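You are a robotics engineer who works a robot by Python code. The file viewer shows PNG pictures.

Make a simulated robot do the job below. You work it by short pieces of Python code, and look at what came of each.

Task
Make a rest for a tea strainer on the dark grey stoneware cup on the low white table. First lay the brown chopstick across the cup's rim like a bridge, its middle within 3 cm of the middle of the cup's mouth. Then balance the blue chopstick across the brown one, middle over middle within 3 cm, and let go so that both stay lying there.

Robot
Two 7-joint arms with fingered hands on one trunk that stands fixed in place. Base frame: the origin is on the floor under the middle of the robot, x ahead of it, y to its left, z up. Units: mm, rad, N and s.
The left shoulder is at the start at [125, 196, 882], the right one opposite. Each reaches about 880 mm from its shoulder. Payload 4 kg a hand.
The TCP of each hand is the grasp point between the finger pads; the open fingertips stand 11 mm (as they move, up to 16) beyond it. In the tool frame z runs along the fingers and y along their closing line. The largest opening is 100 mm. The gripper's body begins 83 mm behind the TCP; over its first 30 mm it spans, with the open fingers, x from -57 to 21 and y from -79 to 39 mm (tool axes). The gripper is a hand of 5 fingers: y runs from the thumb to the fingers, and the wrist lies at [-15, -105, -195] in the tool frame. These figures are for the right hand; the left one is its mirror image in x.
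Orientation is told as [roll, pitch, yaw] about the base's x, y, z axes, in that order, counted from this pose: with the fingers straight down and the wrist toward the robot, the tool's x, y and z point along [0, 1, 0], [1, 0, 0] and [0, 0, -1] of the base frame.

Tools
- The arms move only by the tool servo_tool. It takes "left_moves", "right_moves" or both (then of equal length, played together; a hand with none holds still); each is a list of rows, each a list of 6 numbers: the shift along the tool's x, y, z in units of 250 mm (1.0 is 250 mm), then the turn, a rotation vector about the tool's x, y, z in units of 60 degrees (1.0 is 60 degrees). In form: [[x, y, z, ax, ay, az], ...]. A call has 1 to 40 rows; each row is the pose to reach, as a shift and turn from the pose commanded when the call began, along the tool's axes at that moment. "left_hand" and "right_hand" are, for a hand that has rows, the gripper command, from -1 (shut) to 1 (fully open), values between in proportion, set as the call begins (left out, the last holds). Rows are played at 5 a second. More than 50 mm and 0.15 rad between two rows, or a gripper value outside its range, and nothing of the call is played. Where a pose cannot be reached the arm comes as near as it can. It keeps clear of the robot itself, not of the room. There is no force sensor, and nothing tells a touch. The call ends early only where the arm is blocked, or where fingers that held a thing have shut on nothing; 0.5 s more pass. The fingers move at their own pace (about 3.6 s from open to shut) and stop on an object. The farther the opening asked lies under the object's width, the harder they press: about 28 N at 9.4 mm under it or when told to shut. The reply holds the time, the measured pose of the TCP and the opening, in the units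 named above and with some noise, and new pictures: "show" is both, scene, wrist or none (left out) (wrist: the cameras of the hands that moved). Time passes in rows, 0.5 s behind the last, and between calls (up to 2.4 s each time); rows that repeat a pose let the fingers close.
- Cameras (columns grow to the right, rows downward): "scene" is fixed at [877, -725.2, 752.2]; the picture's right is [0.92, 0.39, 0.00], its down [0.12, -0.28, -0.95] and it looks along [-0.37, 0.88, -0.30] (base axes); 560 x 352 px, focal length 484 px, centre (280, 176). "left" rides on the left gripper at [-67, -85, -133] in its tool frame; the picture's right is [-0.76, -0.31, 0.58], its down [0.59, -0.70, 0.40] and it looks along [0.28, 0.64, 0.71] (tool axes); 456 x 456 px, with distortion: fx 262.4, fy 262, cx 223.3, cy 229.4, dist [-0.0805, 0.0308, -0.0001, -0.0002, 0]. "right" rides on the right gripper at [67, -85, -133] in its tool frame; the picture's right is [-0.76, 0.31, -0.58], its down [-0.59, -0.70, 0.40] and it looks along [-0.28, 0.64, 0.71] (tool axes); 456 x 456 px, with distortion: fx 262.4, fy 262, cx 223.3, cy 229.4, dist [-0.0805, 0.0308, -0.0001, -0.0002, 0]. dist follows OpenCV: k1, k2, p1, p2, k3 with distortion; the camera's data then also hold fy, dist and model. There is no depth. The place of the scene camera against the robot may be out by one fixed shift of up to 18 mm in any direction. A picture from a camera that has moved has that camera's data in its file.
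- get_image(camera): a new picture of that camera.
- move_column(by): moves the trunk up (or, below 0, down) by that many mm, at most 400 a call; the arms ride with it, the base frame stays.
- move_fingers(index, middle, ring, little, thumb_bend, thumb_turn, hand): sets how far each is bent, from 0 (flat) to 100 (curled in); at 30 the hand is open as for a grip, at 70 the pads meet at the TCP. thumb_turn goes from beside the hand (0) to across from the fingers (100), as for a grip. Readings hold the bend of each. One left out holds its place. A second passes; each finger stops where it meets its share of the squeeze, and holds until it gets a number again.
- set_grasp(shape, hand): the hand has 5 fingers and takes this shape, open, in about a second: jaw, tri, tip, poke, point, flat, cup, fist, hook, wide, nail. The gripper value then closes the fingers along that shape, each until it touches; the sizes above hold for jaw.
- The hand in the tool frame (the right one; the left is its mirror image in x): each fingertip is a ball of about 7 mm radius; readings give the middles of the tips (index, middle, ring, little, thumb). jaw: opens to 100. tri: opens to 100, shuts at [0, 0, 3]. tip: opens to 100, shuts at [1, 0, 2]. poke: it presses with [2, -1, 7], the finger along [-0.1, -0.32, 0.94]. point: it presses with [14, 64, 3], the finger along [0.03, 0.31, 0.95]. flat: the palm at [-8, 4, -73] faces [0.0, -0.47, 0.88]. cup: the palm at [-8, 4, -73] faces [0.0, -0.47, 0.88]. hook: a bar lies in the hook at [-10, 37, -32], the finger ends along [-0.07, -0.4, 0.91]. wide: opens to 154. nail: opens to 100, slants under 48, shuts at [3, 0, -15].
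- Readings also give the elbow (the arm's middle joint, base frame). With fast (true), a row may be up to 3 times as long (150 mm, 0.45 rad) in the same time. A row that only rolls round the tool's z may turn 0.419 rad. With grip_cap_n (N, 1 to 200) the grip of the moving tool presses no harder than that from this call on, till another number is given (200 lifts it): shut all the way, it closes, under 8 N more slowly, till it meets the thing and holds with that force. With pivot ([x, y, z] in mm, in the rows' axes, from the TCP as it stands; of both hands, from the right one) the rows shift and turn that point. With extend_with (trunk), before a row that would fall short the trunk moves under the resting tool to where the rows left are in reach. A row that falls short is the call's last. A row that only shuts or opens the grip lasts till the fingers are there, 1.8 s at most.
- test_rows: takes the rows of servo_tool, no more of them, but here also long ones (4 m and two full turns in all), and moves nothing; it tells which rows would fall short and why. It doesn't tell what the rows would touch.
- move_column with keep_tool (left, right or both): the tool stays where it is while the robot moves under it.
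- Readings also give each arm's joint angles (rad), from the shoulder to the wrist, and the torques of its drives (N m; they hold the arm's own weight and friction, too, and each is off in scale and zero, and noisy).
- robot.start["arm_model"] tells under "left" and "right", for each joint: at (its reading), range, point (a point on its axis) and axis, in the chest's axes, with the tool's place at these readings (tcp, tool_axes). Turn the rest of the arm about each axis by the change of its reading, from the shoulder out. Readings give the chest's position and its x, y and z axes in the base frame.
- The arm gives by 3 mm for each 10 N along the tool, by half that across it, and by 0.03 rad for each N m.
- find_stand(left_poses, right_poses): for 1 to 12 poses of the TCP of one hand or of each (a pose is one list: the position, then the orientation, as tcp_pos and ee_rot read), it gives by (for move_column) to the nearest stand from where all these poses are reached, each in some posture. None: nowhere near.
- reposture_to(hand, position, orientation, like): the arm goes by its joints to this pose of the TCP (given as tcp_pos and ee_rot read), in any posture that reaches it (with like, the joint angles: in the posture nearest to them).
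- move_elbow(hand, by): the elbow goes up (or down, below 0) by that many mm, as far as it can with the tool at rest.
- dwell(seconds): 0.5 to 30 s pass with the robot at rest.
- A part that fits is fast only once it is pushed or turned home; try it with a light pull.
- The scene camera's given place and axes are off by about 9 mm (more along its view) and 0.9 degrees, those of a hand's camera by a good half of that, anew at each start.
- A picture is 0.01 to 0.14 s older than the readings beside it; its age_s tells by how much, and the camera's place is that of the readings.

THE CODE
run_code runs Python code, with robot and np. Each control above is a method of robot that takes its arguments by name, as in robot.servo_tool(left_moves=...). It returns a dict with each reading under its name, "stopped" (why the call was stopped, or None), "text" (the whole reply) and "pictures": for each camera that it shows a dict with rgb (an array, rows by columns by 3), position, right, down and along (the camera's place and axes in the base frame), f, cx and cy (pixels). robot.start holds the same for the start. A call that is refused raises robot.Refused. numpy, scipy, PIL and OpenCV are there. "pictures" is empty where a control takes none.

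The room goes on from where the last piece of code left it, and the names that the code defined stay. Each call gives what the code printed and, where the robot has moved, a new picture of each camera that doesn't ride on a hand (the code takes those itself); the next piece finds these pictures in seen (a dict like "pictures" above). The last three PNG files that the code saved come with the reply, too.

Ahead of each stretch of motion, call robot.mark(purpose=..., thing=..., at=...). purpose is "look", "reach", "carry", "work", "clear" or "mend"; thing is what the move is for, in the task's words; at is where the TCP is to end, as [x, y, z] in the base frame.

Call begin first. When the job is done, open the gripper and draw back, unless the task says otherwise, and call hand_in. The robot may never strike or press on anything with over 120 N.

Request:
begin()

```text
The code runs in /workdir/runs/start0.
t: 0.0
left_tcp_pos: [582.9, 225.2, 612.9]
left_ee_rot: [0.0, 0.001, -0.001]
left_finger_gap: 99.7
left_shape: jaw
left_bend: [30.0, 30.0, 30.0, 30.0, 30.0, 98.0]
left_fingertips: [[-6.0, 55.4, -0.2], [11.2, 56.5, 3.7], [28.0, 57.7, 0.0], [43.7, 52.9, -20.8], [0.4, -58.0, 2.7]]
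left_joint angles: [0.712, 0.44, -0.133, 2.173, 0.384, -1.78, 0.354]
left_joint torques: [8.68, 5.33, 1.29, 4.05, -0.24, 0.54, -0.01]
left_elbow: [260.5, 337.0, 600.7]
right_tcp_pos: [563.0, -314.5, 670.3]
right_ee_rot: [0.001, 0.0, 0.001]
right_finger_gap: 99.9
right_shape: jaw
right_bend: [30.0, 30.0, 30.0, 30.0, 30.0, 98.0]
right_fingertips: [[6.4, 54.9, 0.6], [-10.8, 57.0, 4.4], [-28.1, 57.2, -0.6], [-43.4, 52.5, -20.6], [0.9, -57.0, 3.4]]
right_joint angles: [0.883, 1.23, -0.421, 2.183, -2.175, 1.354, -2.409]
right_joint torques: [10.14, 9.76, 8.47, 1.83, -0.6, -0.45, -0.02]
right_elbow: [211.5, -516.8, 787.6]
trunk travel left (down, up): [-86.0, 661.0]
chest position: [106.2, 0.8, 888.9]
chest axes: [[0.9351, 0.0001, -0.3543], [0.0, 1.0, 0.0001], [0.3543, 0.0, 0.9351]]
at 0 s; pictures: scene
```

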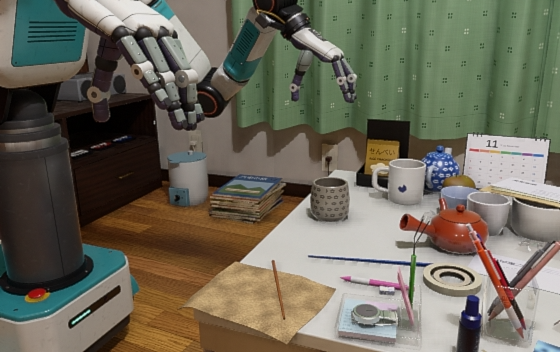

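```python
from PIL import Image
import cv2
print(robot.start.keys())
print(robot.start["arm_model"])
P={}
for c in ["scene","left","right"]:
    r=robot.get_image(camera=c)
    p=r["pictures"][c]; P[c]=p
    print(c,{k:v for k,v in p.items() if k!='rgb'})
    im=Image.fromarray(p['rgb']); 
    s=3 if c=='scene' else 2
    im.resize((im.width*s,im.height*s),Image.LANCZOS).save(f'{c}.png')
```

```text
dict_keys(['stopped', 'text', 't', 'left_tcp_pos', 'left_ee_rot', 'left_finger_gap', 'left_shape', 'left_bend', 'left_fingertips', 'left_joint angles', 'left_joint torques', 'left_elbow', 'right_tcp_pos', 'right_ee_rot', 'right_finger_gap', 'right_shape', 'right_bend', 'right_fingertips', 'right_joint angles', 'right_joint torques', 'right_elbow', 'trunk travel left (down, up)', 'chest position', 'chest axes', 'pictures', 'arm_model'])
{'left': {'at': [0.71175, 0.44052, -0.13195, 2.17224, 0.38345, -1.77954, 0.35448], 'range': [[-1.15192, 2.96706], [-0.40143, 2.56563], [-2.56563, 2.56563], [0.03491, 2.51327], [-2.86234, 2.86234], [-2.00713, 2.00713], [-3.00197, 3.00197]], 'point': [[19.5, 125.3, 0.2], [19.5, 196.2, 0.2], [80.3, 240.1, -70.3], [246.3, 339.0, -216.4], [306.5, 313.2, -133.3], [374.3, 240.1, 57.7], [420.8, 240.1, 28.4]], 'axis': [[0.0, -1.0, 0.0001], [0.7569, 0.0, 0.6535], [-0.5911, -0.4264, 0.6846], [0.1767, -0.8967, -0.4059], [-0.3145, 0.3393, -0.8865], [-0.1851, -0.9379, -0.2933], [-0.8457, -0.0001, 0.5337]], 'slides': [False, False, False, False, False, False, False], 'tcp': [541.7, 225.1, -87.3], 'tool_axes': [[-0.0002, 1.0, -0.0002], [0.9352, 0.0002, 0.3542], [0.3542, -0.0001, -0.9352]]}, 'right': {'at': [0.88349, 1.23098, -0.42062, 2.18288, -2.17538, 1.3542, -2.40925], 'range': [[-1.15192, 2.96706], [-0.40143, 2.56563], [-2.56563, 2.56563], [0.03491, 2.51327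], [-2.86234, 2.86234], [-2.00713, 2.00713], [-3.00197, 3.00197]], 'point': [[19.5, -125.2, 0.2], [19.5, -196.1, 0.2], [46.0, -293.2, -21.6], [134.6, -515.6, -58.3], [214.0, -470.5, -4.8], [336.7, -329.8, 102.7], [383.2, -329.8, 73.3]], 'axis': [[0.0, -1.0, 0.0001], [-0.6341, 0.0, -0.7732], [0.2577, -0.9428, -0.2113], [-0.4065, -0.3042, 0.8615], [0.5694, 0.6531, 0.4993], [-0.3568, 0.7434, -0.5657], [0.8457, -0.0001, -0.5337]], 'slides': [False, False, False, False, False, False, False], 'tcp': [504.1, -314.8, -42.4], 'tool_axes': [[0.0, 1.0, -0.0003], [0.9352, 0.0001, 0.3542], [0.3542, -0.0003, -0.9352]]}}
scene {'position': array([ 877. , -725.2,  752.2]), 'right': array([0.9219, 0.3873, 0.    ]), 'down': array([ 0.116 , -0.276 , -0.9541]), 'along': array([-0.3696,  0.8796, -0.2994]), 'f': 483.6, 'cx': 280.0, 'cy': 176.0, 'age_s': 0.035}
left {'position': array([498.4, 159.8, 747.3]), 'right': array([-0.3078, -0.7568, -0.5766]), 'down': array([-0.7038,  0.5889, -0.3973]), 'along': array([ 0.6403,  0.2836, -0.7139]), 'f': 262.4, 'cx': 223.3, 'cy': 229.4, 'fy': 262.0, 'dist': array([-0.0805,  0.0308, -0.0001, -0.0002,  0.    ]), 'model': 'radial', 'age_s': 0.017}
right {'position': array([ 476.8, -247.6,  803.5]), 'right': array([ 0.3087, -0.7561,  0.577 ]), 'down': array([-0.7034, -0.5899, -0.3967]), 'along': array([ 0.6402, -0.2834, -0.714 ]), 'f': 262.4, 'cx': 223.3, 'cy': 229.4, 'fy': 262.0, 'dist': array([-0.0805,  0.0308, -0.0001, -0.0002,  0.    ]), 'model': 'radial', 'age_s': 0.02}
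at 0 s; pictures: scene.png, left.png, right.png
```

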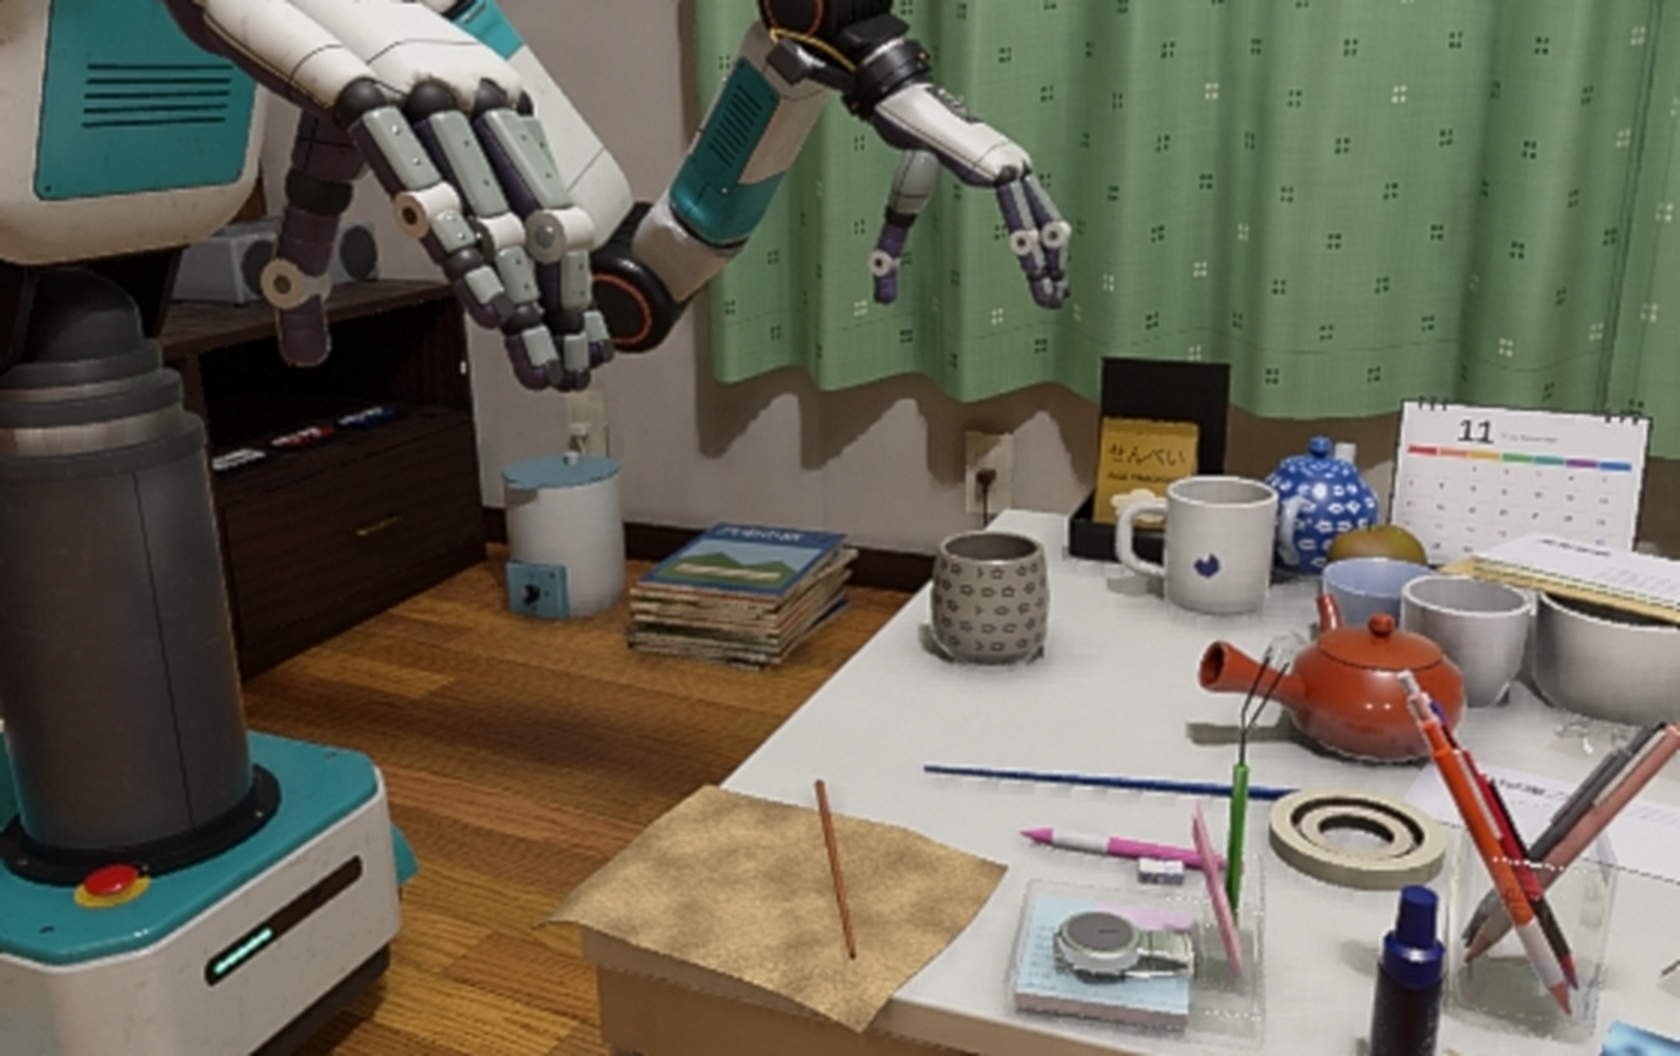

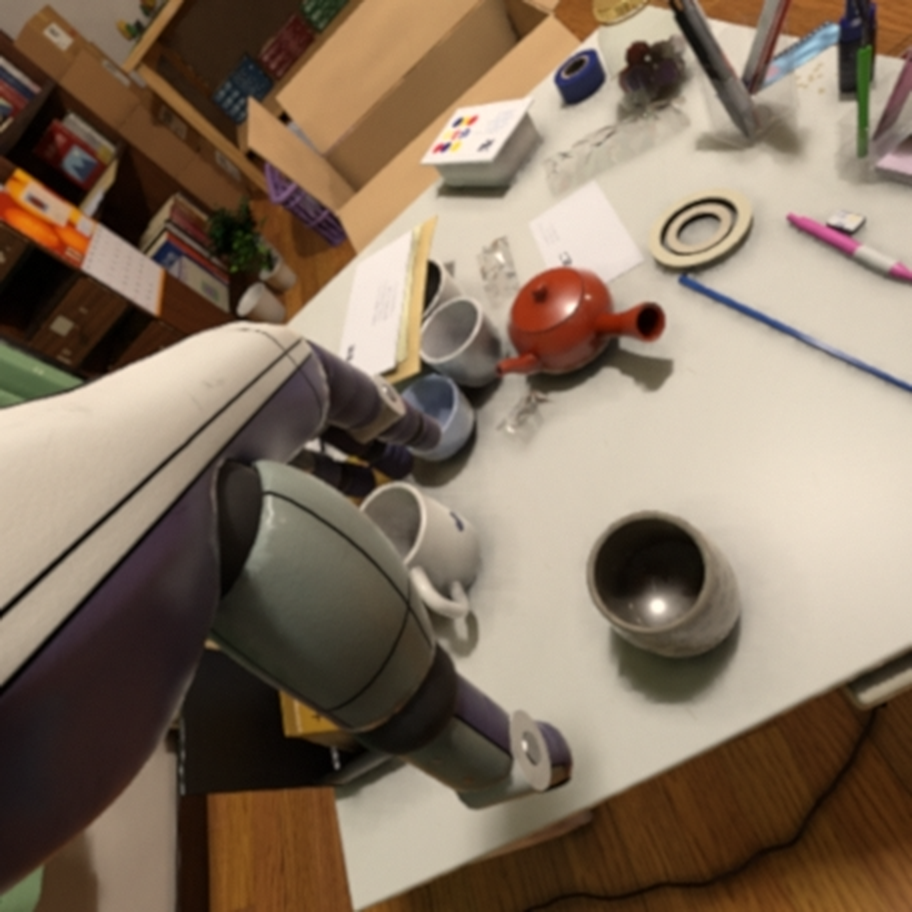

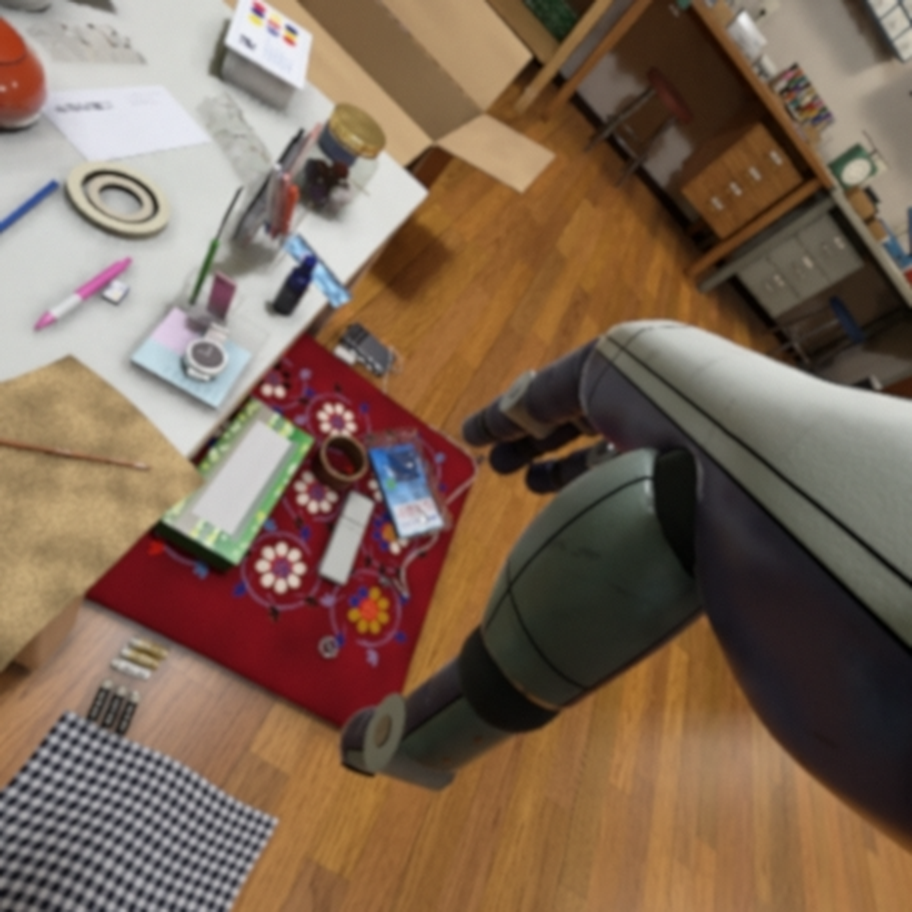

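```python
from PIL import ImageDraw
from scipy.spatial.transform import Rotation as Rot
from scipy.optimize import least_squares
def grab(c,n=6):
    ps=[robot.get_image(camera=c)["pictures"][c] for _ in range(n)]
    p=dict(ps[-1]); p['rgb']=np.mean([q['rgb'].astype(float) for q in ps],0).round().astype(np.uint8)
    for k in ['position','right','down','along']:
        p[k]=np.mean([q[k] for q in ps],0)
    return p
def Km(p): return np.array([[p['f'],0,p['cx']],[0,p.get('fy',p['f']),p['cy']],[0,0,1.]])
def Dm(p): return np.array(p.get('dist',np.zeros(5)),float)
def Rm(p): return np.array([p['right'],p['down'],p['along']]).T
def ray(p,uv):
    x=cv2.undistortPoints(np.array([[uv]],float),Km(p),Dm(p))[0,0]
    d=Rm(p)@np.array([x[0],x[1],1]); return d/np.linalg.norm(d)
def proj(p,X):
    X=np.atleast_2d(np.array(X,float)); c=(X-p['position'])@Rm(p)
    return cv2.projectPoints(c,np.zeros(3),np.zeros(3),Km(p),Dm(p))[0][:,0]
def onz(p,uv,z):
    d=ray(p,uv); return p['position']+d*(z-p['position'][2])/d[2]
def tri(obs):
    A=np.zeros((3,3));b=np.zeros(3)
    for p,uv in obs:
        d=ray(p,uv);M=np.eye(3)-np.outer(d,d);A+=M;b+=M@p['position']
    X=np.linalg.solve(A,b)
    return X,[np.round(proj(p,X)[0]-uv,1) for p,uv in obs]
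def crop(p,box,s,name,grid=10,pts=None,gamma=1):
    x0,y0,x1,y1=box
    a=p['rgb']
    if gamma!=1: a=(255*(a/255.)**gamma).astype(np.uint8)
    im=Image.fromarray(a).crop(box).resize(((x1-x0)*s,(y1-y0)*s),Image.BICUBIC)
    d=ImageDraw.Draw(im)
    for x in range(-(-x0//grid)*grid,x1,grid):
        X=(x-x0+.5)*s; d.line([(X,0),(X,8)],fill='red'); d.text((X+2,8),str(x),fill='red')
    for y in range(-(-y0//grid)*grid,y1,grid):
        Y=(y-y0+.5)*s; d.line([(0,Y),(8,Y)],fill='red'); d.text((10,Y-5),str(y),fill='red')
    for x in range(-(-x0//grid)*grid,x1,grid):
        for y in range(-(-y0//grid)*grid,y1,grid):
            X=(x-x0+.5)*s;Y=(y-y0+.5)*s; d.ellipse([X-1,Y-1,X+1,Y+1],fill='red')
    if pts is not None:
        for u,v in pts:
            X=(u-x0+.5)*s;Y=(v-y0+.5)*s; d.ellipse([X-2,Y-2,X+2,Y+2],fill='lime')
    im.save(name)
P0={c:grab(c) for c in ['scene','left','right']}
crop(P0['scene'],(250,160,400,340),7,'a.png')
crop(P0['left'],(270,80,456,350),5,'b.png')
crop(P0['right'],(0,30,200,260),5,'c.png')
```

```text
at 0 s; pictures: a.png, b.png, c.png
```

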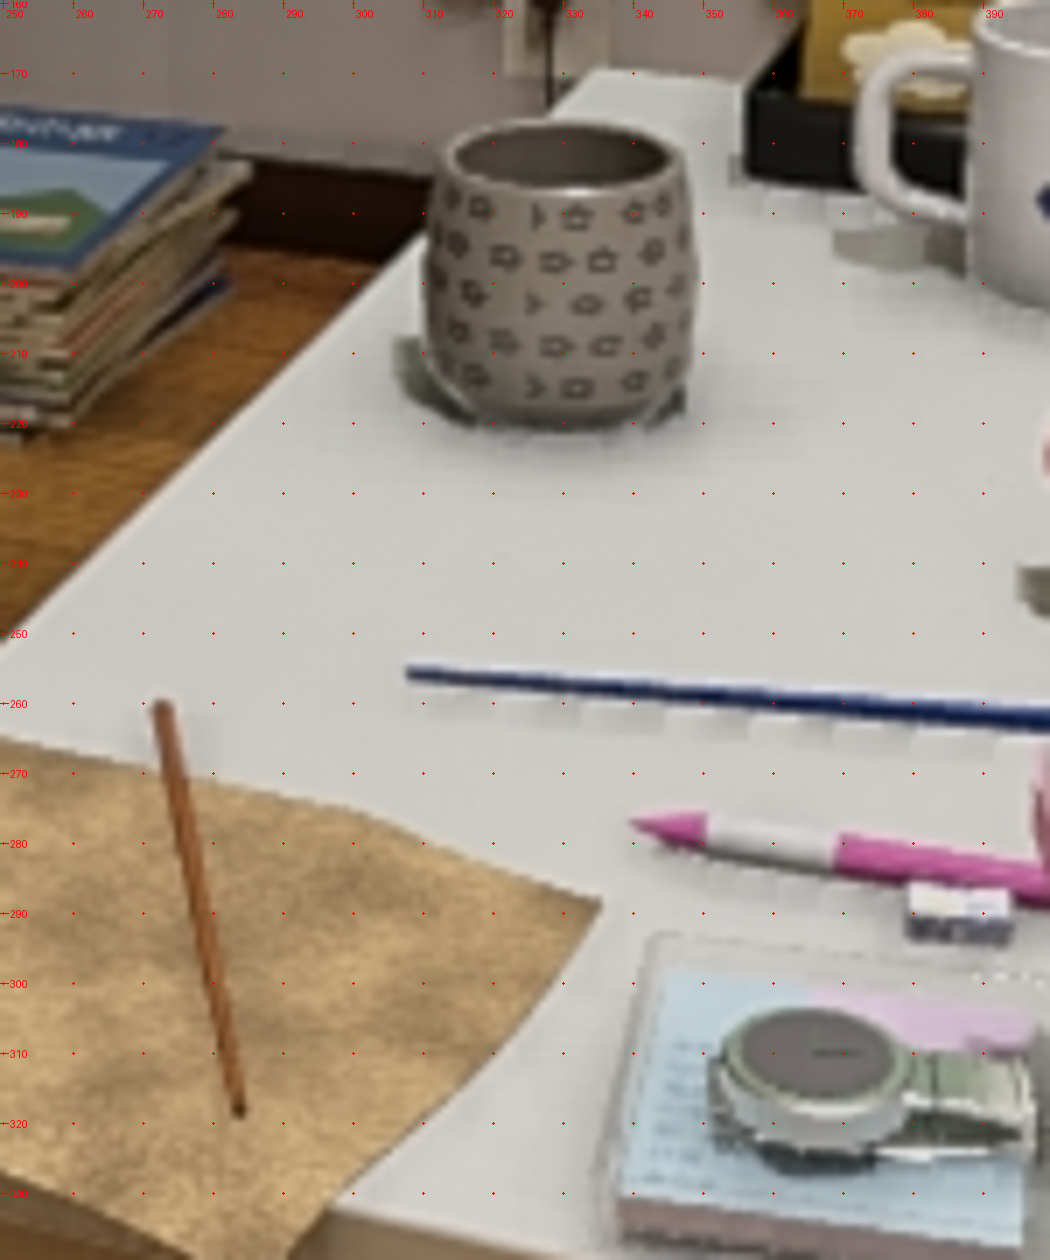

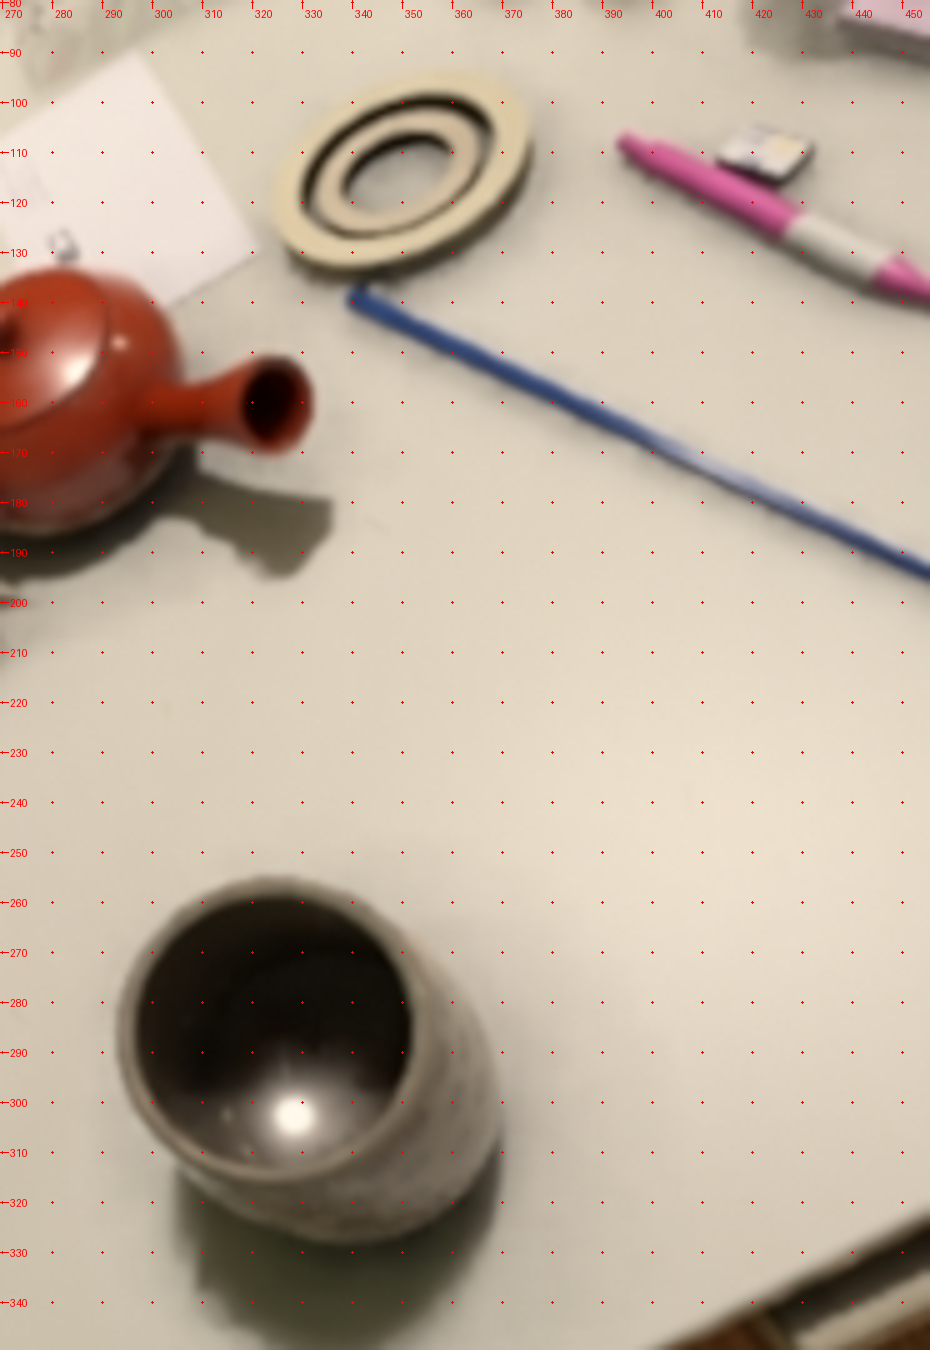

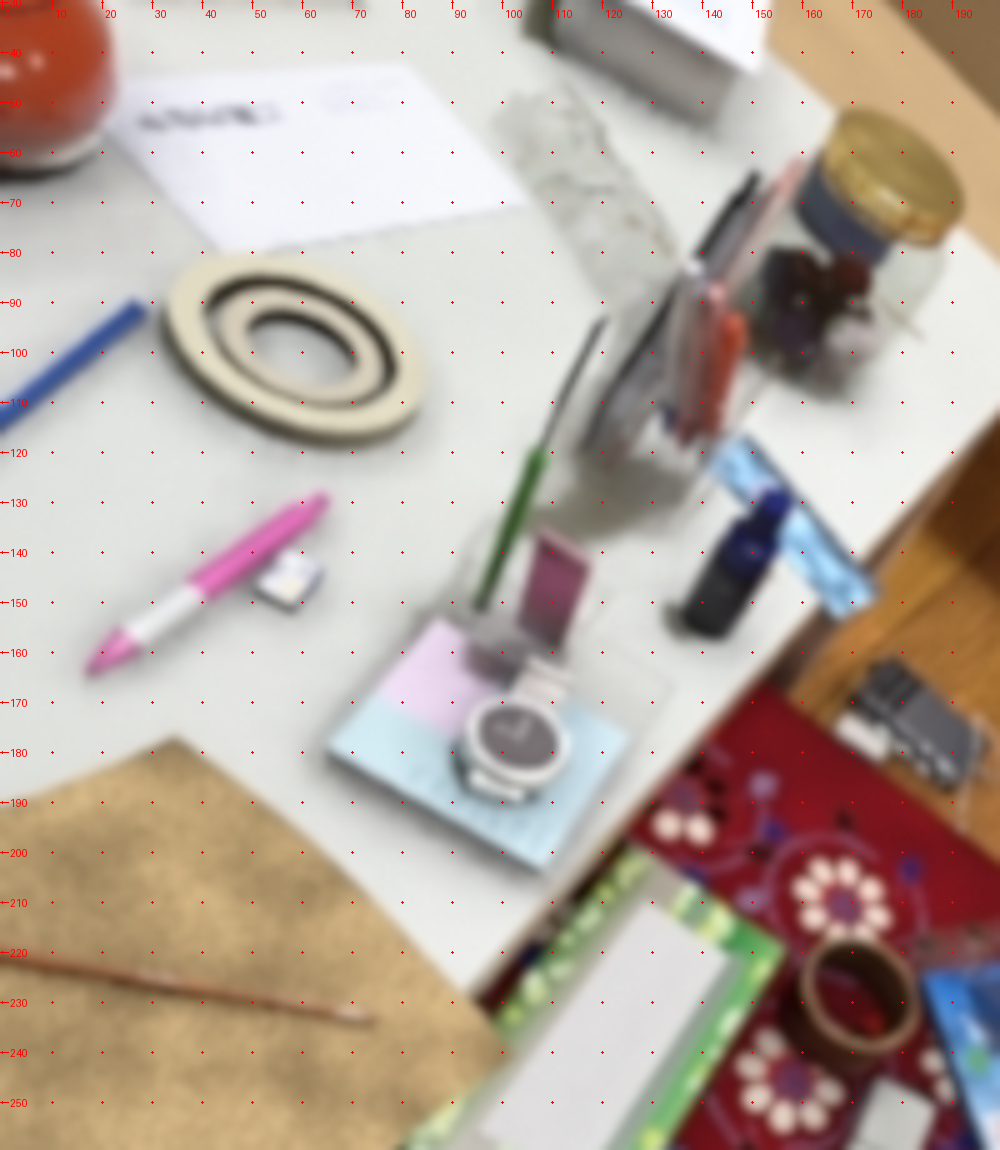

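```python
S,L,R=P0['scene'],P0['left'],P0['right']
crop(S,(380,190,560,352),7,'a.png')
crop(S,(170,240,350,352),7,'b.png')
pts={
'cup':[(S,(329.8,181.7)),(L,(324.2,285.4))],
'browntip':[(S,(283.6,318.3)),(R,(74,233.7))],
'pentip':[(S,(339.5,277.2)),(R,(16.8,164.3))],
'clothcorner':[(S,(335.5,288.5)),(R,(34.5,176.6))],
'eraser':[(S,(386.7,288)),(L,(422.5,110)),(R,(57,145))],
'penend':[(L,(393.5,107.7)),(R,(65,129))],
'blueend':[(L,(339.5,138.5)),(R,(28,91))],
'tape':[(S,(450.5,274.5)),(L,(349.5,113.5)),(R,(59,98.5))],
'watch':[(S,(366.7,310)),(R,(102.7,176.5))],
}
for k,o in pts.items():
    X,e=tri(o); print(k,X.round(1),e)
```

```text
cup [605.4 193.3 442. ] [array([ 1.1, -0.4]), array([1.9, 1.3])]
browntip [ 659.8 -188.6  366.1] [array([ 1.9, -1. ]), array([-0. ,  1.9])]
pentip [700.8 -54.2 370. ] [array([ 1.7, -1.3]), array([-0.1,  2.2])]
clothcorner [703.  -83.3 365.9] [array([ 1.8, -1.3]), array([-0.1,  2.1])]
eraser [775.8 -67.  374.3] [array([ 0.4, -1.2]), array([-0.7,  0.5]), array([0.6, 1.3])]
penend [815.1 -50.2 375.1] [array([-0.4, -0.4]), array([-0.3,  0.4])]
blueend [833.9  39.8 375.1] [array([-0.2, -0.2]), array([-0.2,  0.2])]
tape [861.1  -1.3 380.5] [array([-0. , -0.4]), array([-0.4,  0.1]), array([0.2, 0.6])]
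watch [ 767.6 -161.1  390. ] [array([ 1.4, -1.1]), array([-0.2,  1.4])]
at 0 s; pictures: a.png, b.png
```

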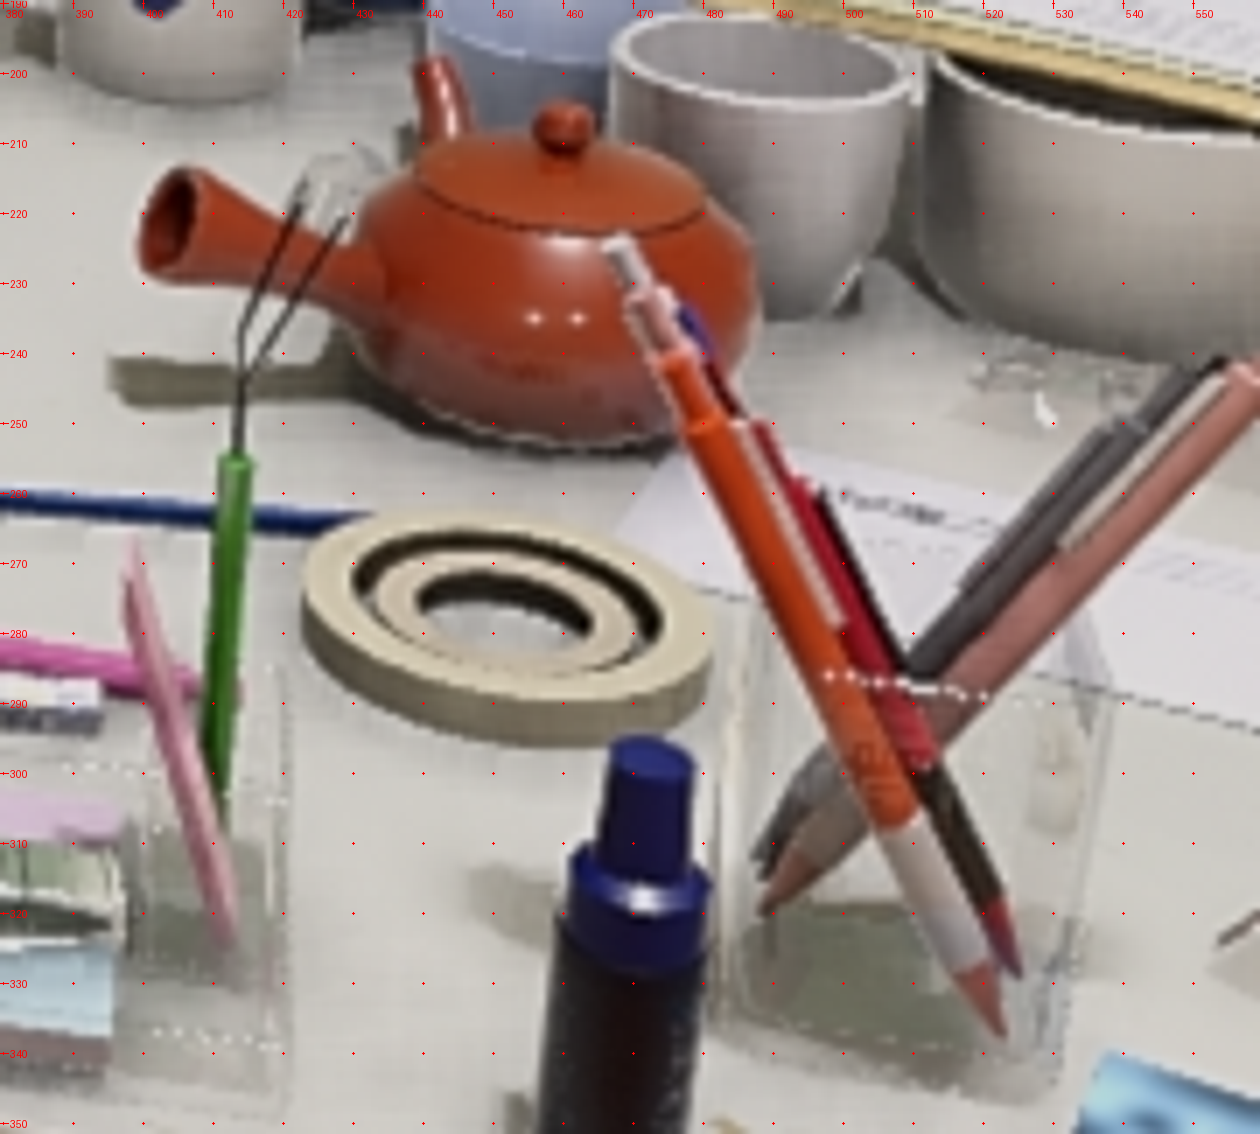

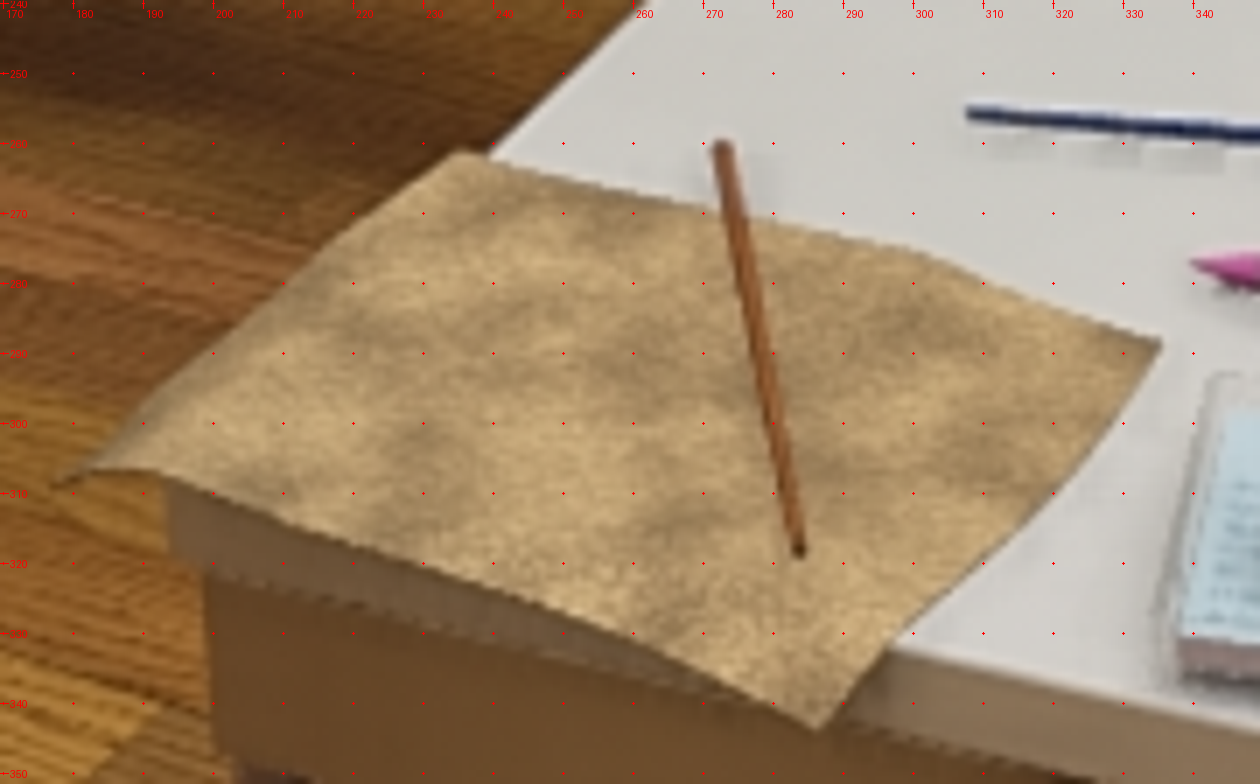

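```python
R0=np.array([[0,1,0],[1,0,0],[0,0,-1.]]).T
def Rtool(rpy): return Rot.from_euler('xyz',rpy).as_matrix()@R0
def rpy_of(Rt): return Rot.from_matrix(Rt@R0.T).as_euler('xyz')
st=robot.start
def tips(r,h): return np.array(r[h+'_tcp_pos'])+np.array(r[h+'_fingertips'])@Rtool(r[h+'_ee_rot']).T
crop(S,(70,50,380,150),5,'a.png',pts=np.vstack([proj(S,tips(st,'left')),proj(S,tips(st,'right'))]),gamma=.7)
def topview(p,z,xr,yr,s=2):
    xs=np.arange(xr[1],xr[0],-1/s); ys=np.arange(yr[1],yr[0],-1/s)
    X,Y=np.meshgrid(xs,ys,indexing='ij')
    W=np.stack([X,Y,np.full_like(X,z)],-1).reshape(-1,3)
    c=(W-p['position'])@Rm(p); x=c[:,0]/c[:,2]; y=c[:,1]/c[:,2]
    k=Dm(p); r2=x*x+y*y; f=1+k[0]*r2+k[1]*r2*r2
    u=(x*f+2*k[2]*x*y+k[3]*(r2+2*x*x))*p['f']+p['cx']; v=(y*f+k[2]*(r2+2*y*y)+2*k[3]*x*y)*p.get('fy',p['f'])+p['cy']
    u[c[:,2]<=0]=-10
    im=cv2.remap(p['rgb'],u.reshape(X.shape).astype(np.float32),v.reshape(X.shape).astype(np.float32),cv2.INTER_CUBIC)
    im=Image.fromarray(im); d=ImageDraw.Draw(im); g=50 if s<3 else 20
    for x in range(-(-xr[0]//g)*g,xr[1],g):
        for y in range(-(-yr[0]//g)*g,yr[1],g):
            U=(yr[1]-y)*s;V=(xr[1]-x)*s; d.ellipse([U-1.5,V-1.5,U+1.5,V+1.5],fill='red')
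        d.text((2,(xr[1]-x)*s-5),str(x),fill='red')
    for y in range(-(-yr[0]//g)*g,yr[1],g): d.text(((yr[1]-y)*s-8,2),str(y),fill='red')
    return im
ims=[topview(p,369,(450,1000),(-300,400),1) for p in (S,L,R)]
o=Image.new('RGB',(1400,1100)); o.paste(ims[0],(0,0));o.paste(ims[1],(700,0));o.paste(ims[2],(0,550)); o.save('b.png')
crop(R,(150,170,330,410),5,'c.png',pts=proj(R,tips(st,'right')),gamma=.6)
for z in (366,370,374):
    print(z,onz(S,(272.6,260.5),z).round(1),onz(S,(283.6,318.3),z).round(1),onz(S,(307.5,255.6),z).round(1))
```

```text
366 [575.9 -41.3 366. ] [ 658.2 -191.8  366. ] [624.8  -0.8 366. ]
370 [579.  -48.4 370. ] [ 660.5 -197.3  370. ] [627.4  -8.3 370. ]
374 [582.1 -55.4 374. ] [ 662.8 -202.8  374. ] [630.  -15.8 374. ]
at 0 s; pictures: a.png, b.png, c.png
```

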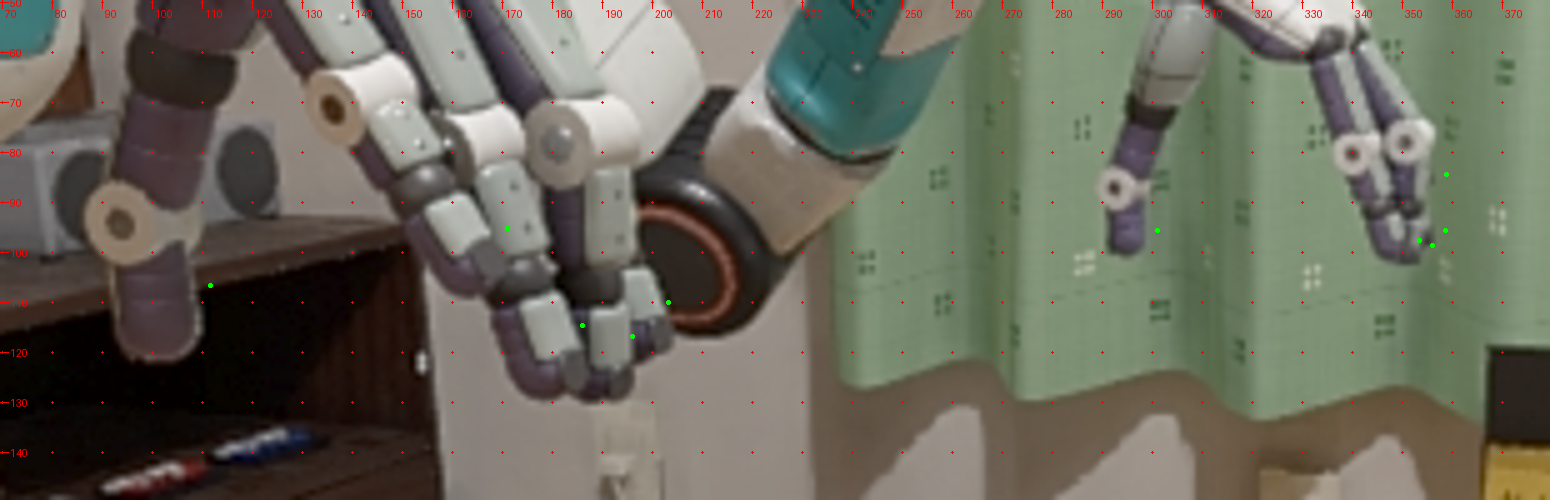

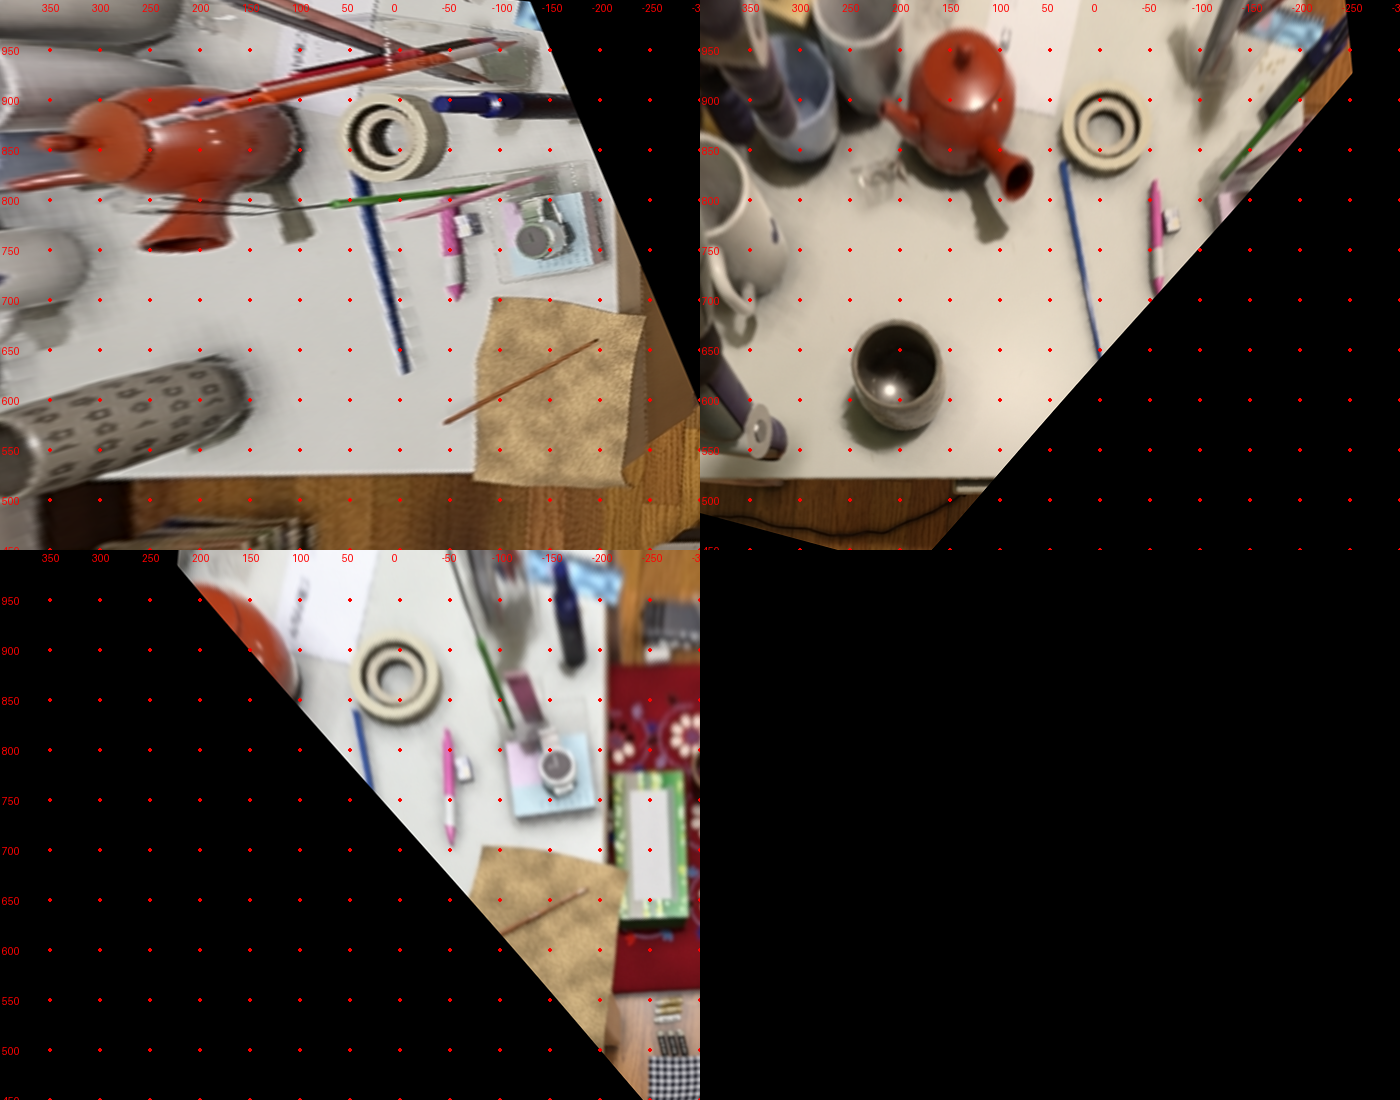

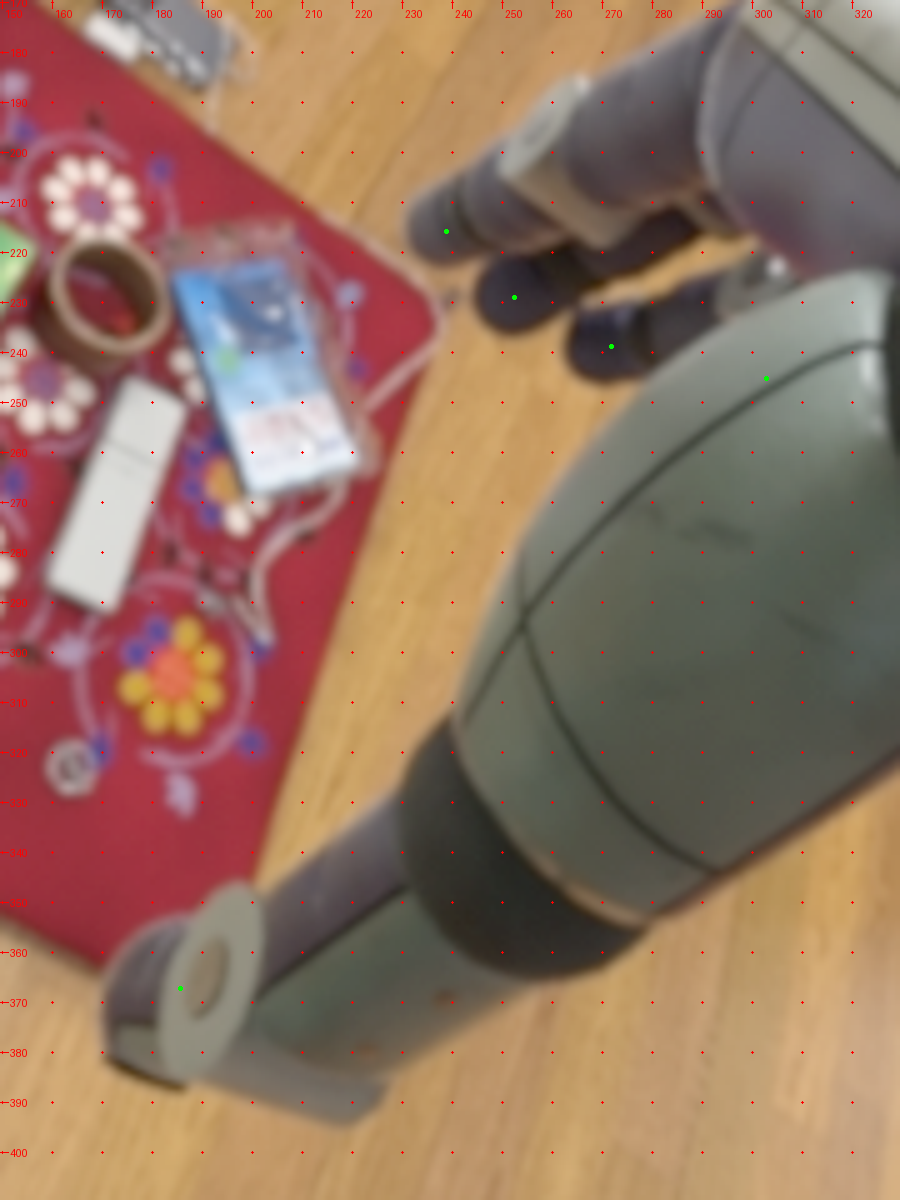

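```python
for c in P0: P0[c]['cam']=c
CAL={c:np.zeros(6) for c in P0}
def corr(p,cal=None):
    x=(CAL if cal is None else cal)[p['cam']]
    q=dict(p); U,_,Vt=np.linalg.svd(Rm(p)); M=U@Vt
    q['position']=p['position']+M@x[:3]; M=M@Rot.from_rotvec(x[3:]).as_matrix()
    q['right'],q['down'],q['along']=M.T; return q
pts['knob']=[(S,(460,207.7)),(L,(270.5,146.5))]
pts['handle']=[(S,(403.7,221)),(L,(323.5,160))]
pts['papercorner']=[(S,(464,272)),(L,(321,131.5)),(R,(44.5,80.5))][1:]
tl,tr=tips(st,'left'),tips(st,'right')
known=[(S,tr[4],(101.3,114.5),1.2),(S,tl[4],(294.7,97),1),(S,tr[2],(177,122.5),1.5),(S,tr[1],(188,123.5),1.5),(S,tl[0],(347.5,98.7),1.2),
 (R,tr[0],(238,215.5),1.5),(R,tr[1],(252,228.5),1.5),(R,tr[2],(270.5,238.3),1.5)]
def BA(pts,known,extra=None,x_extra=np.zeros(0)):
    names=list(pts); cams=['scene','left','right']
    X0=np.array([tri([(corr(p),uv) for p,uv in pts[k]])[0] for k in names])
    def unpack(x): return {c:x[6*i:6*i+6] for i,c in enumerate(cams)},dict(zip(names,x[18:18+3*len(names)].reshape(-1,3))),x[18+3*len(names):]
    def res(x):
        cal,X,xe=unpack(x); r=[]
        r+=list(cal['scene']/[9,9,11,.011,.011,.011])
        for c in cams[1:]: r+=list(cal[c]/[3,3,4,.006,.006,.006])
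        cache={}
        def C(p):
            if id(p) not in cache: cache[id(p)]=corr(p,cal)
            return cache[id(p)]
        for k in names:
            for p,uv in pts[k]: r+=list((proj(C(p),X[k])[0]-uv)/.6)
        for p,W,uv,s in known: r+=list((proj(C(p),W)[0]-uv)/s)
        if extra: r+=list(extra(C,X,xe))
        return np.array(r)
    x0=np.concatenate([CAL[c] for c in cams]+[X0.ravel(),x_extra])
    sol=least_squares(res,x0,x_scale='jac',loss='soft_l1',f_scale=2)
    cov=np.linalg.pinv(sol.jac.T@sol.jac); sd=unpack(np.sqrt(np.diag(cov)))
    cal,X,xe=unpack(sol.x)
    for c in cams: print(c,cal[c][:3].round(1),cal[c][3:].round(4))
    for k in names: print(k,X[k].round(1),sd[1][k].round(1),[np.round(proj(corr(p,cal),X[k])[0]-uv,1).tolist() for p,uv in pts[k]])
    print('known',[np.round(proj(corr(p,cal),W)[0]-uv,1).tolist() for p,W,uv,s in known])
    if len(xe): print('extra',xe.round(2),sd[2].round(2))
    return cal,X,xe
CAL,X,_=BA(pts,known)
Sc=corr(S)
for z in (366,370,374):
    print(z,onz(Sc,(272.6,260.5),z).round(1),onz(Sc,(283.6,318.3),z).round(1),onz(Sc,(307.5,255.6),z).round(1))
d=np.radians
print(robot.find_stand(right_poses=[[615,-110,360,0,0,d(29)],[605,193,440,0,0,d(29)]],left_poses=[[742,20,357,0,0,d(-78.5)],[605,193,445,0,0,d(-61)]])['text'])
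print(robot.find_stand(right_poses=[[615,-110,360,0,0,d(29)],[605,193,440,0,0,d(29)]])['text'])
```

```text
scene [ 3.1 -6.3  7.6] [-0.0009  0.0061  0.0207]
left [-1.5 -0.4  0.4] [ 0.0024 -0.0031  0.0022]
right [ 0.4  0.5 -0.1] [ 0.0009  0.0015 -0.0003]
cup [609.7 196.  443.9] [1.9 3.1 2.4] [[-0.4, 0.2], [-0.2, -0.1]]
browntip [ 660.  -188.4  373.2] [1.9 2.1 2.7] [[-0.1, 0.1], [0.0, -0.1]]
pentip [702.  -54.5 374. ] [2.  2.9 2.7] [[0.2, -0.2], [-0.0, 0.3]]
clothcorner [703.8 -83.7 370.4] [2.  2.7 2.7] [[0.2, -0.2], [-0.0, 0.3]]
eraser [777.  -65.9 376. ] [2.2 2.7 2.7] [[-0.2, 0.1], [-0.1, -0.0], [0.1, -0.2]]
penend [818.1 -50.  373.4] [2.6 2.8 3.2] [[-0.0, -0.0], [-0.0, 0.0]]
blueend [837.   40.6 373.7] [2.9 3.1 3.2] [[0.2, 0.2], [0.2, -0.2]]
tape [ 8.631e+02 -6.000e-01  3.810e+02] [2.5 3.  2.8] [[-0.2, 0.2], [0.0, 0.0], [0.1, -0.4]]
watch [ 767.6 -161.4  394.3] [2.2 2.2 2.6] [[0.0, -0.0], [-0.0, 0.0]]
knob [864.9 142.4 438.8] [2.4 3.4 2.7] [[-0.4, 0.5], [-0.5, -0.4]]
handle [777.7  94.6 422.1] [2.2 3.  2.5] [[1.0, -0.6], [0.8, 0.5]]
papercorner [887.6  49.4 367.4] [3.4 3.2 3.4] [[-0.2, -0.3], [-0.2, 0.3]]
known [[0.3, 0.0], [0.3, 0.2], [-0.1, -0.5], [-0.7, 0.2], [0.3, -0.3], [-0.0, -0.1], [-0.5, 0.0], [0.4, 0.1]]
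366 [574.7 -25.4 366. ] [ 656.  -178.3  366. ] [625.3  12.8 366. ]
370 [577.8 -32.4 370. ] [ 658.3 -183.8  370. ] [627.8   5.3 370. ]
374 [580.9 -39.5 374. ] [ 660.6 -189.4  374. ] [630.4  -2.2 374. ]
by: None
by: 0.0
at 0 s; pictures: scene
```

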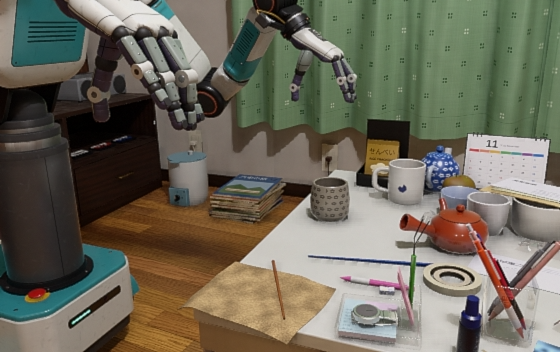

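```python
np.set_printoptions(suppress=True,linewidth=160)
def fs(**k): 
    r=robot.find_stand(**k); return r.get('by')
for h,yaw in (('left',-78.5),('left',101.5),('right',101.5),('right',-78.5)):
    for x,y in ((742,21),(730,19),(715,16),(700,13)):
        print(h,yaw,x,fs(**{h+'_poses':[[x,y,375,0,0,d(yaw)]]}))
for h in ('left','right'):
    for yaw in (-100,-78,-61,-40,-20,0,29,60,80,100,119):
        print('cup',h,yaw,fs(**{h+'_poses':[[610,196,460,0,0,d(yaw)]]}))
```

```text
left -78.5 742 None
left -78.5 730 None
left -78.5 715 None
left -78.5 700 None
left 101.5 742 None
left 101.5 730 None
left 101.5 715 None
left 101.5 700 None
right 101.5 742 None
right 101.5 730 None
right 101.5 715 None
right 101.5 700 None
right -78.5 742 None
right -78.5 730 None
right -78.5 715 None
right -78.5 700 None
cup left -100 0.0
cup left -78 0.0
cup left -61 0.0
cup left -40 0.0
cup left -20 0.0
cup left 0 0.0
cup left 29 0.0
cup left 60 0.0
cup left 80 0.0
cup left 100 0.0
cup left 119 0.0
cup right -100 None
cup right -78 None
cup right -61 None
cup right -40 None
cup right -20 None
cup right 0 None
cup right 29 0.0
cup right 60 0.0
cup right 80 0.0
cup right 100 None
cup right 119 None
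at 0 s; pictures: scene
```

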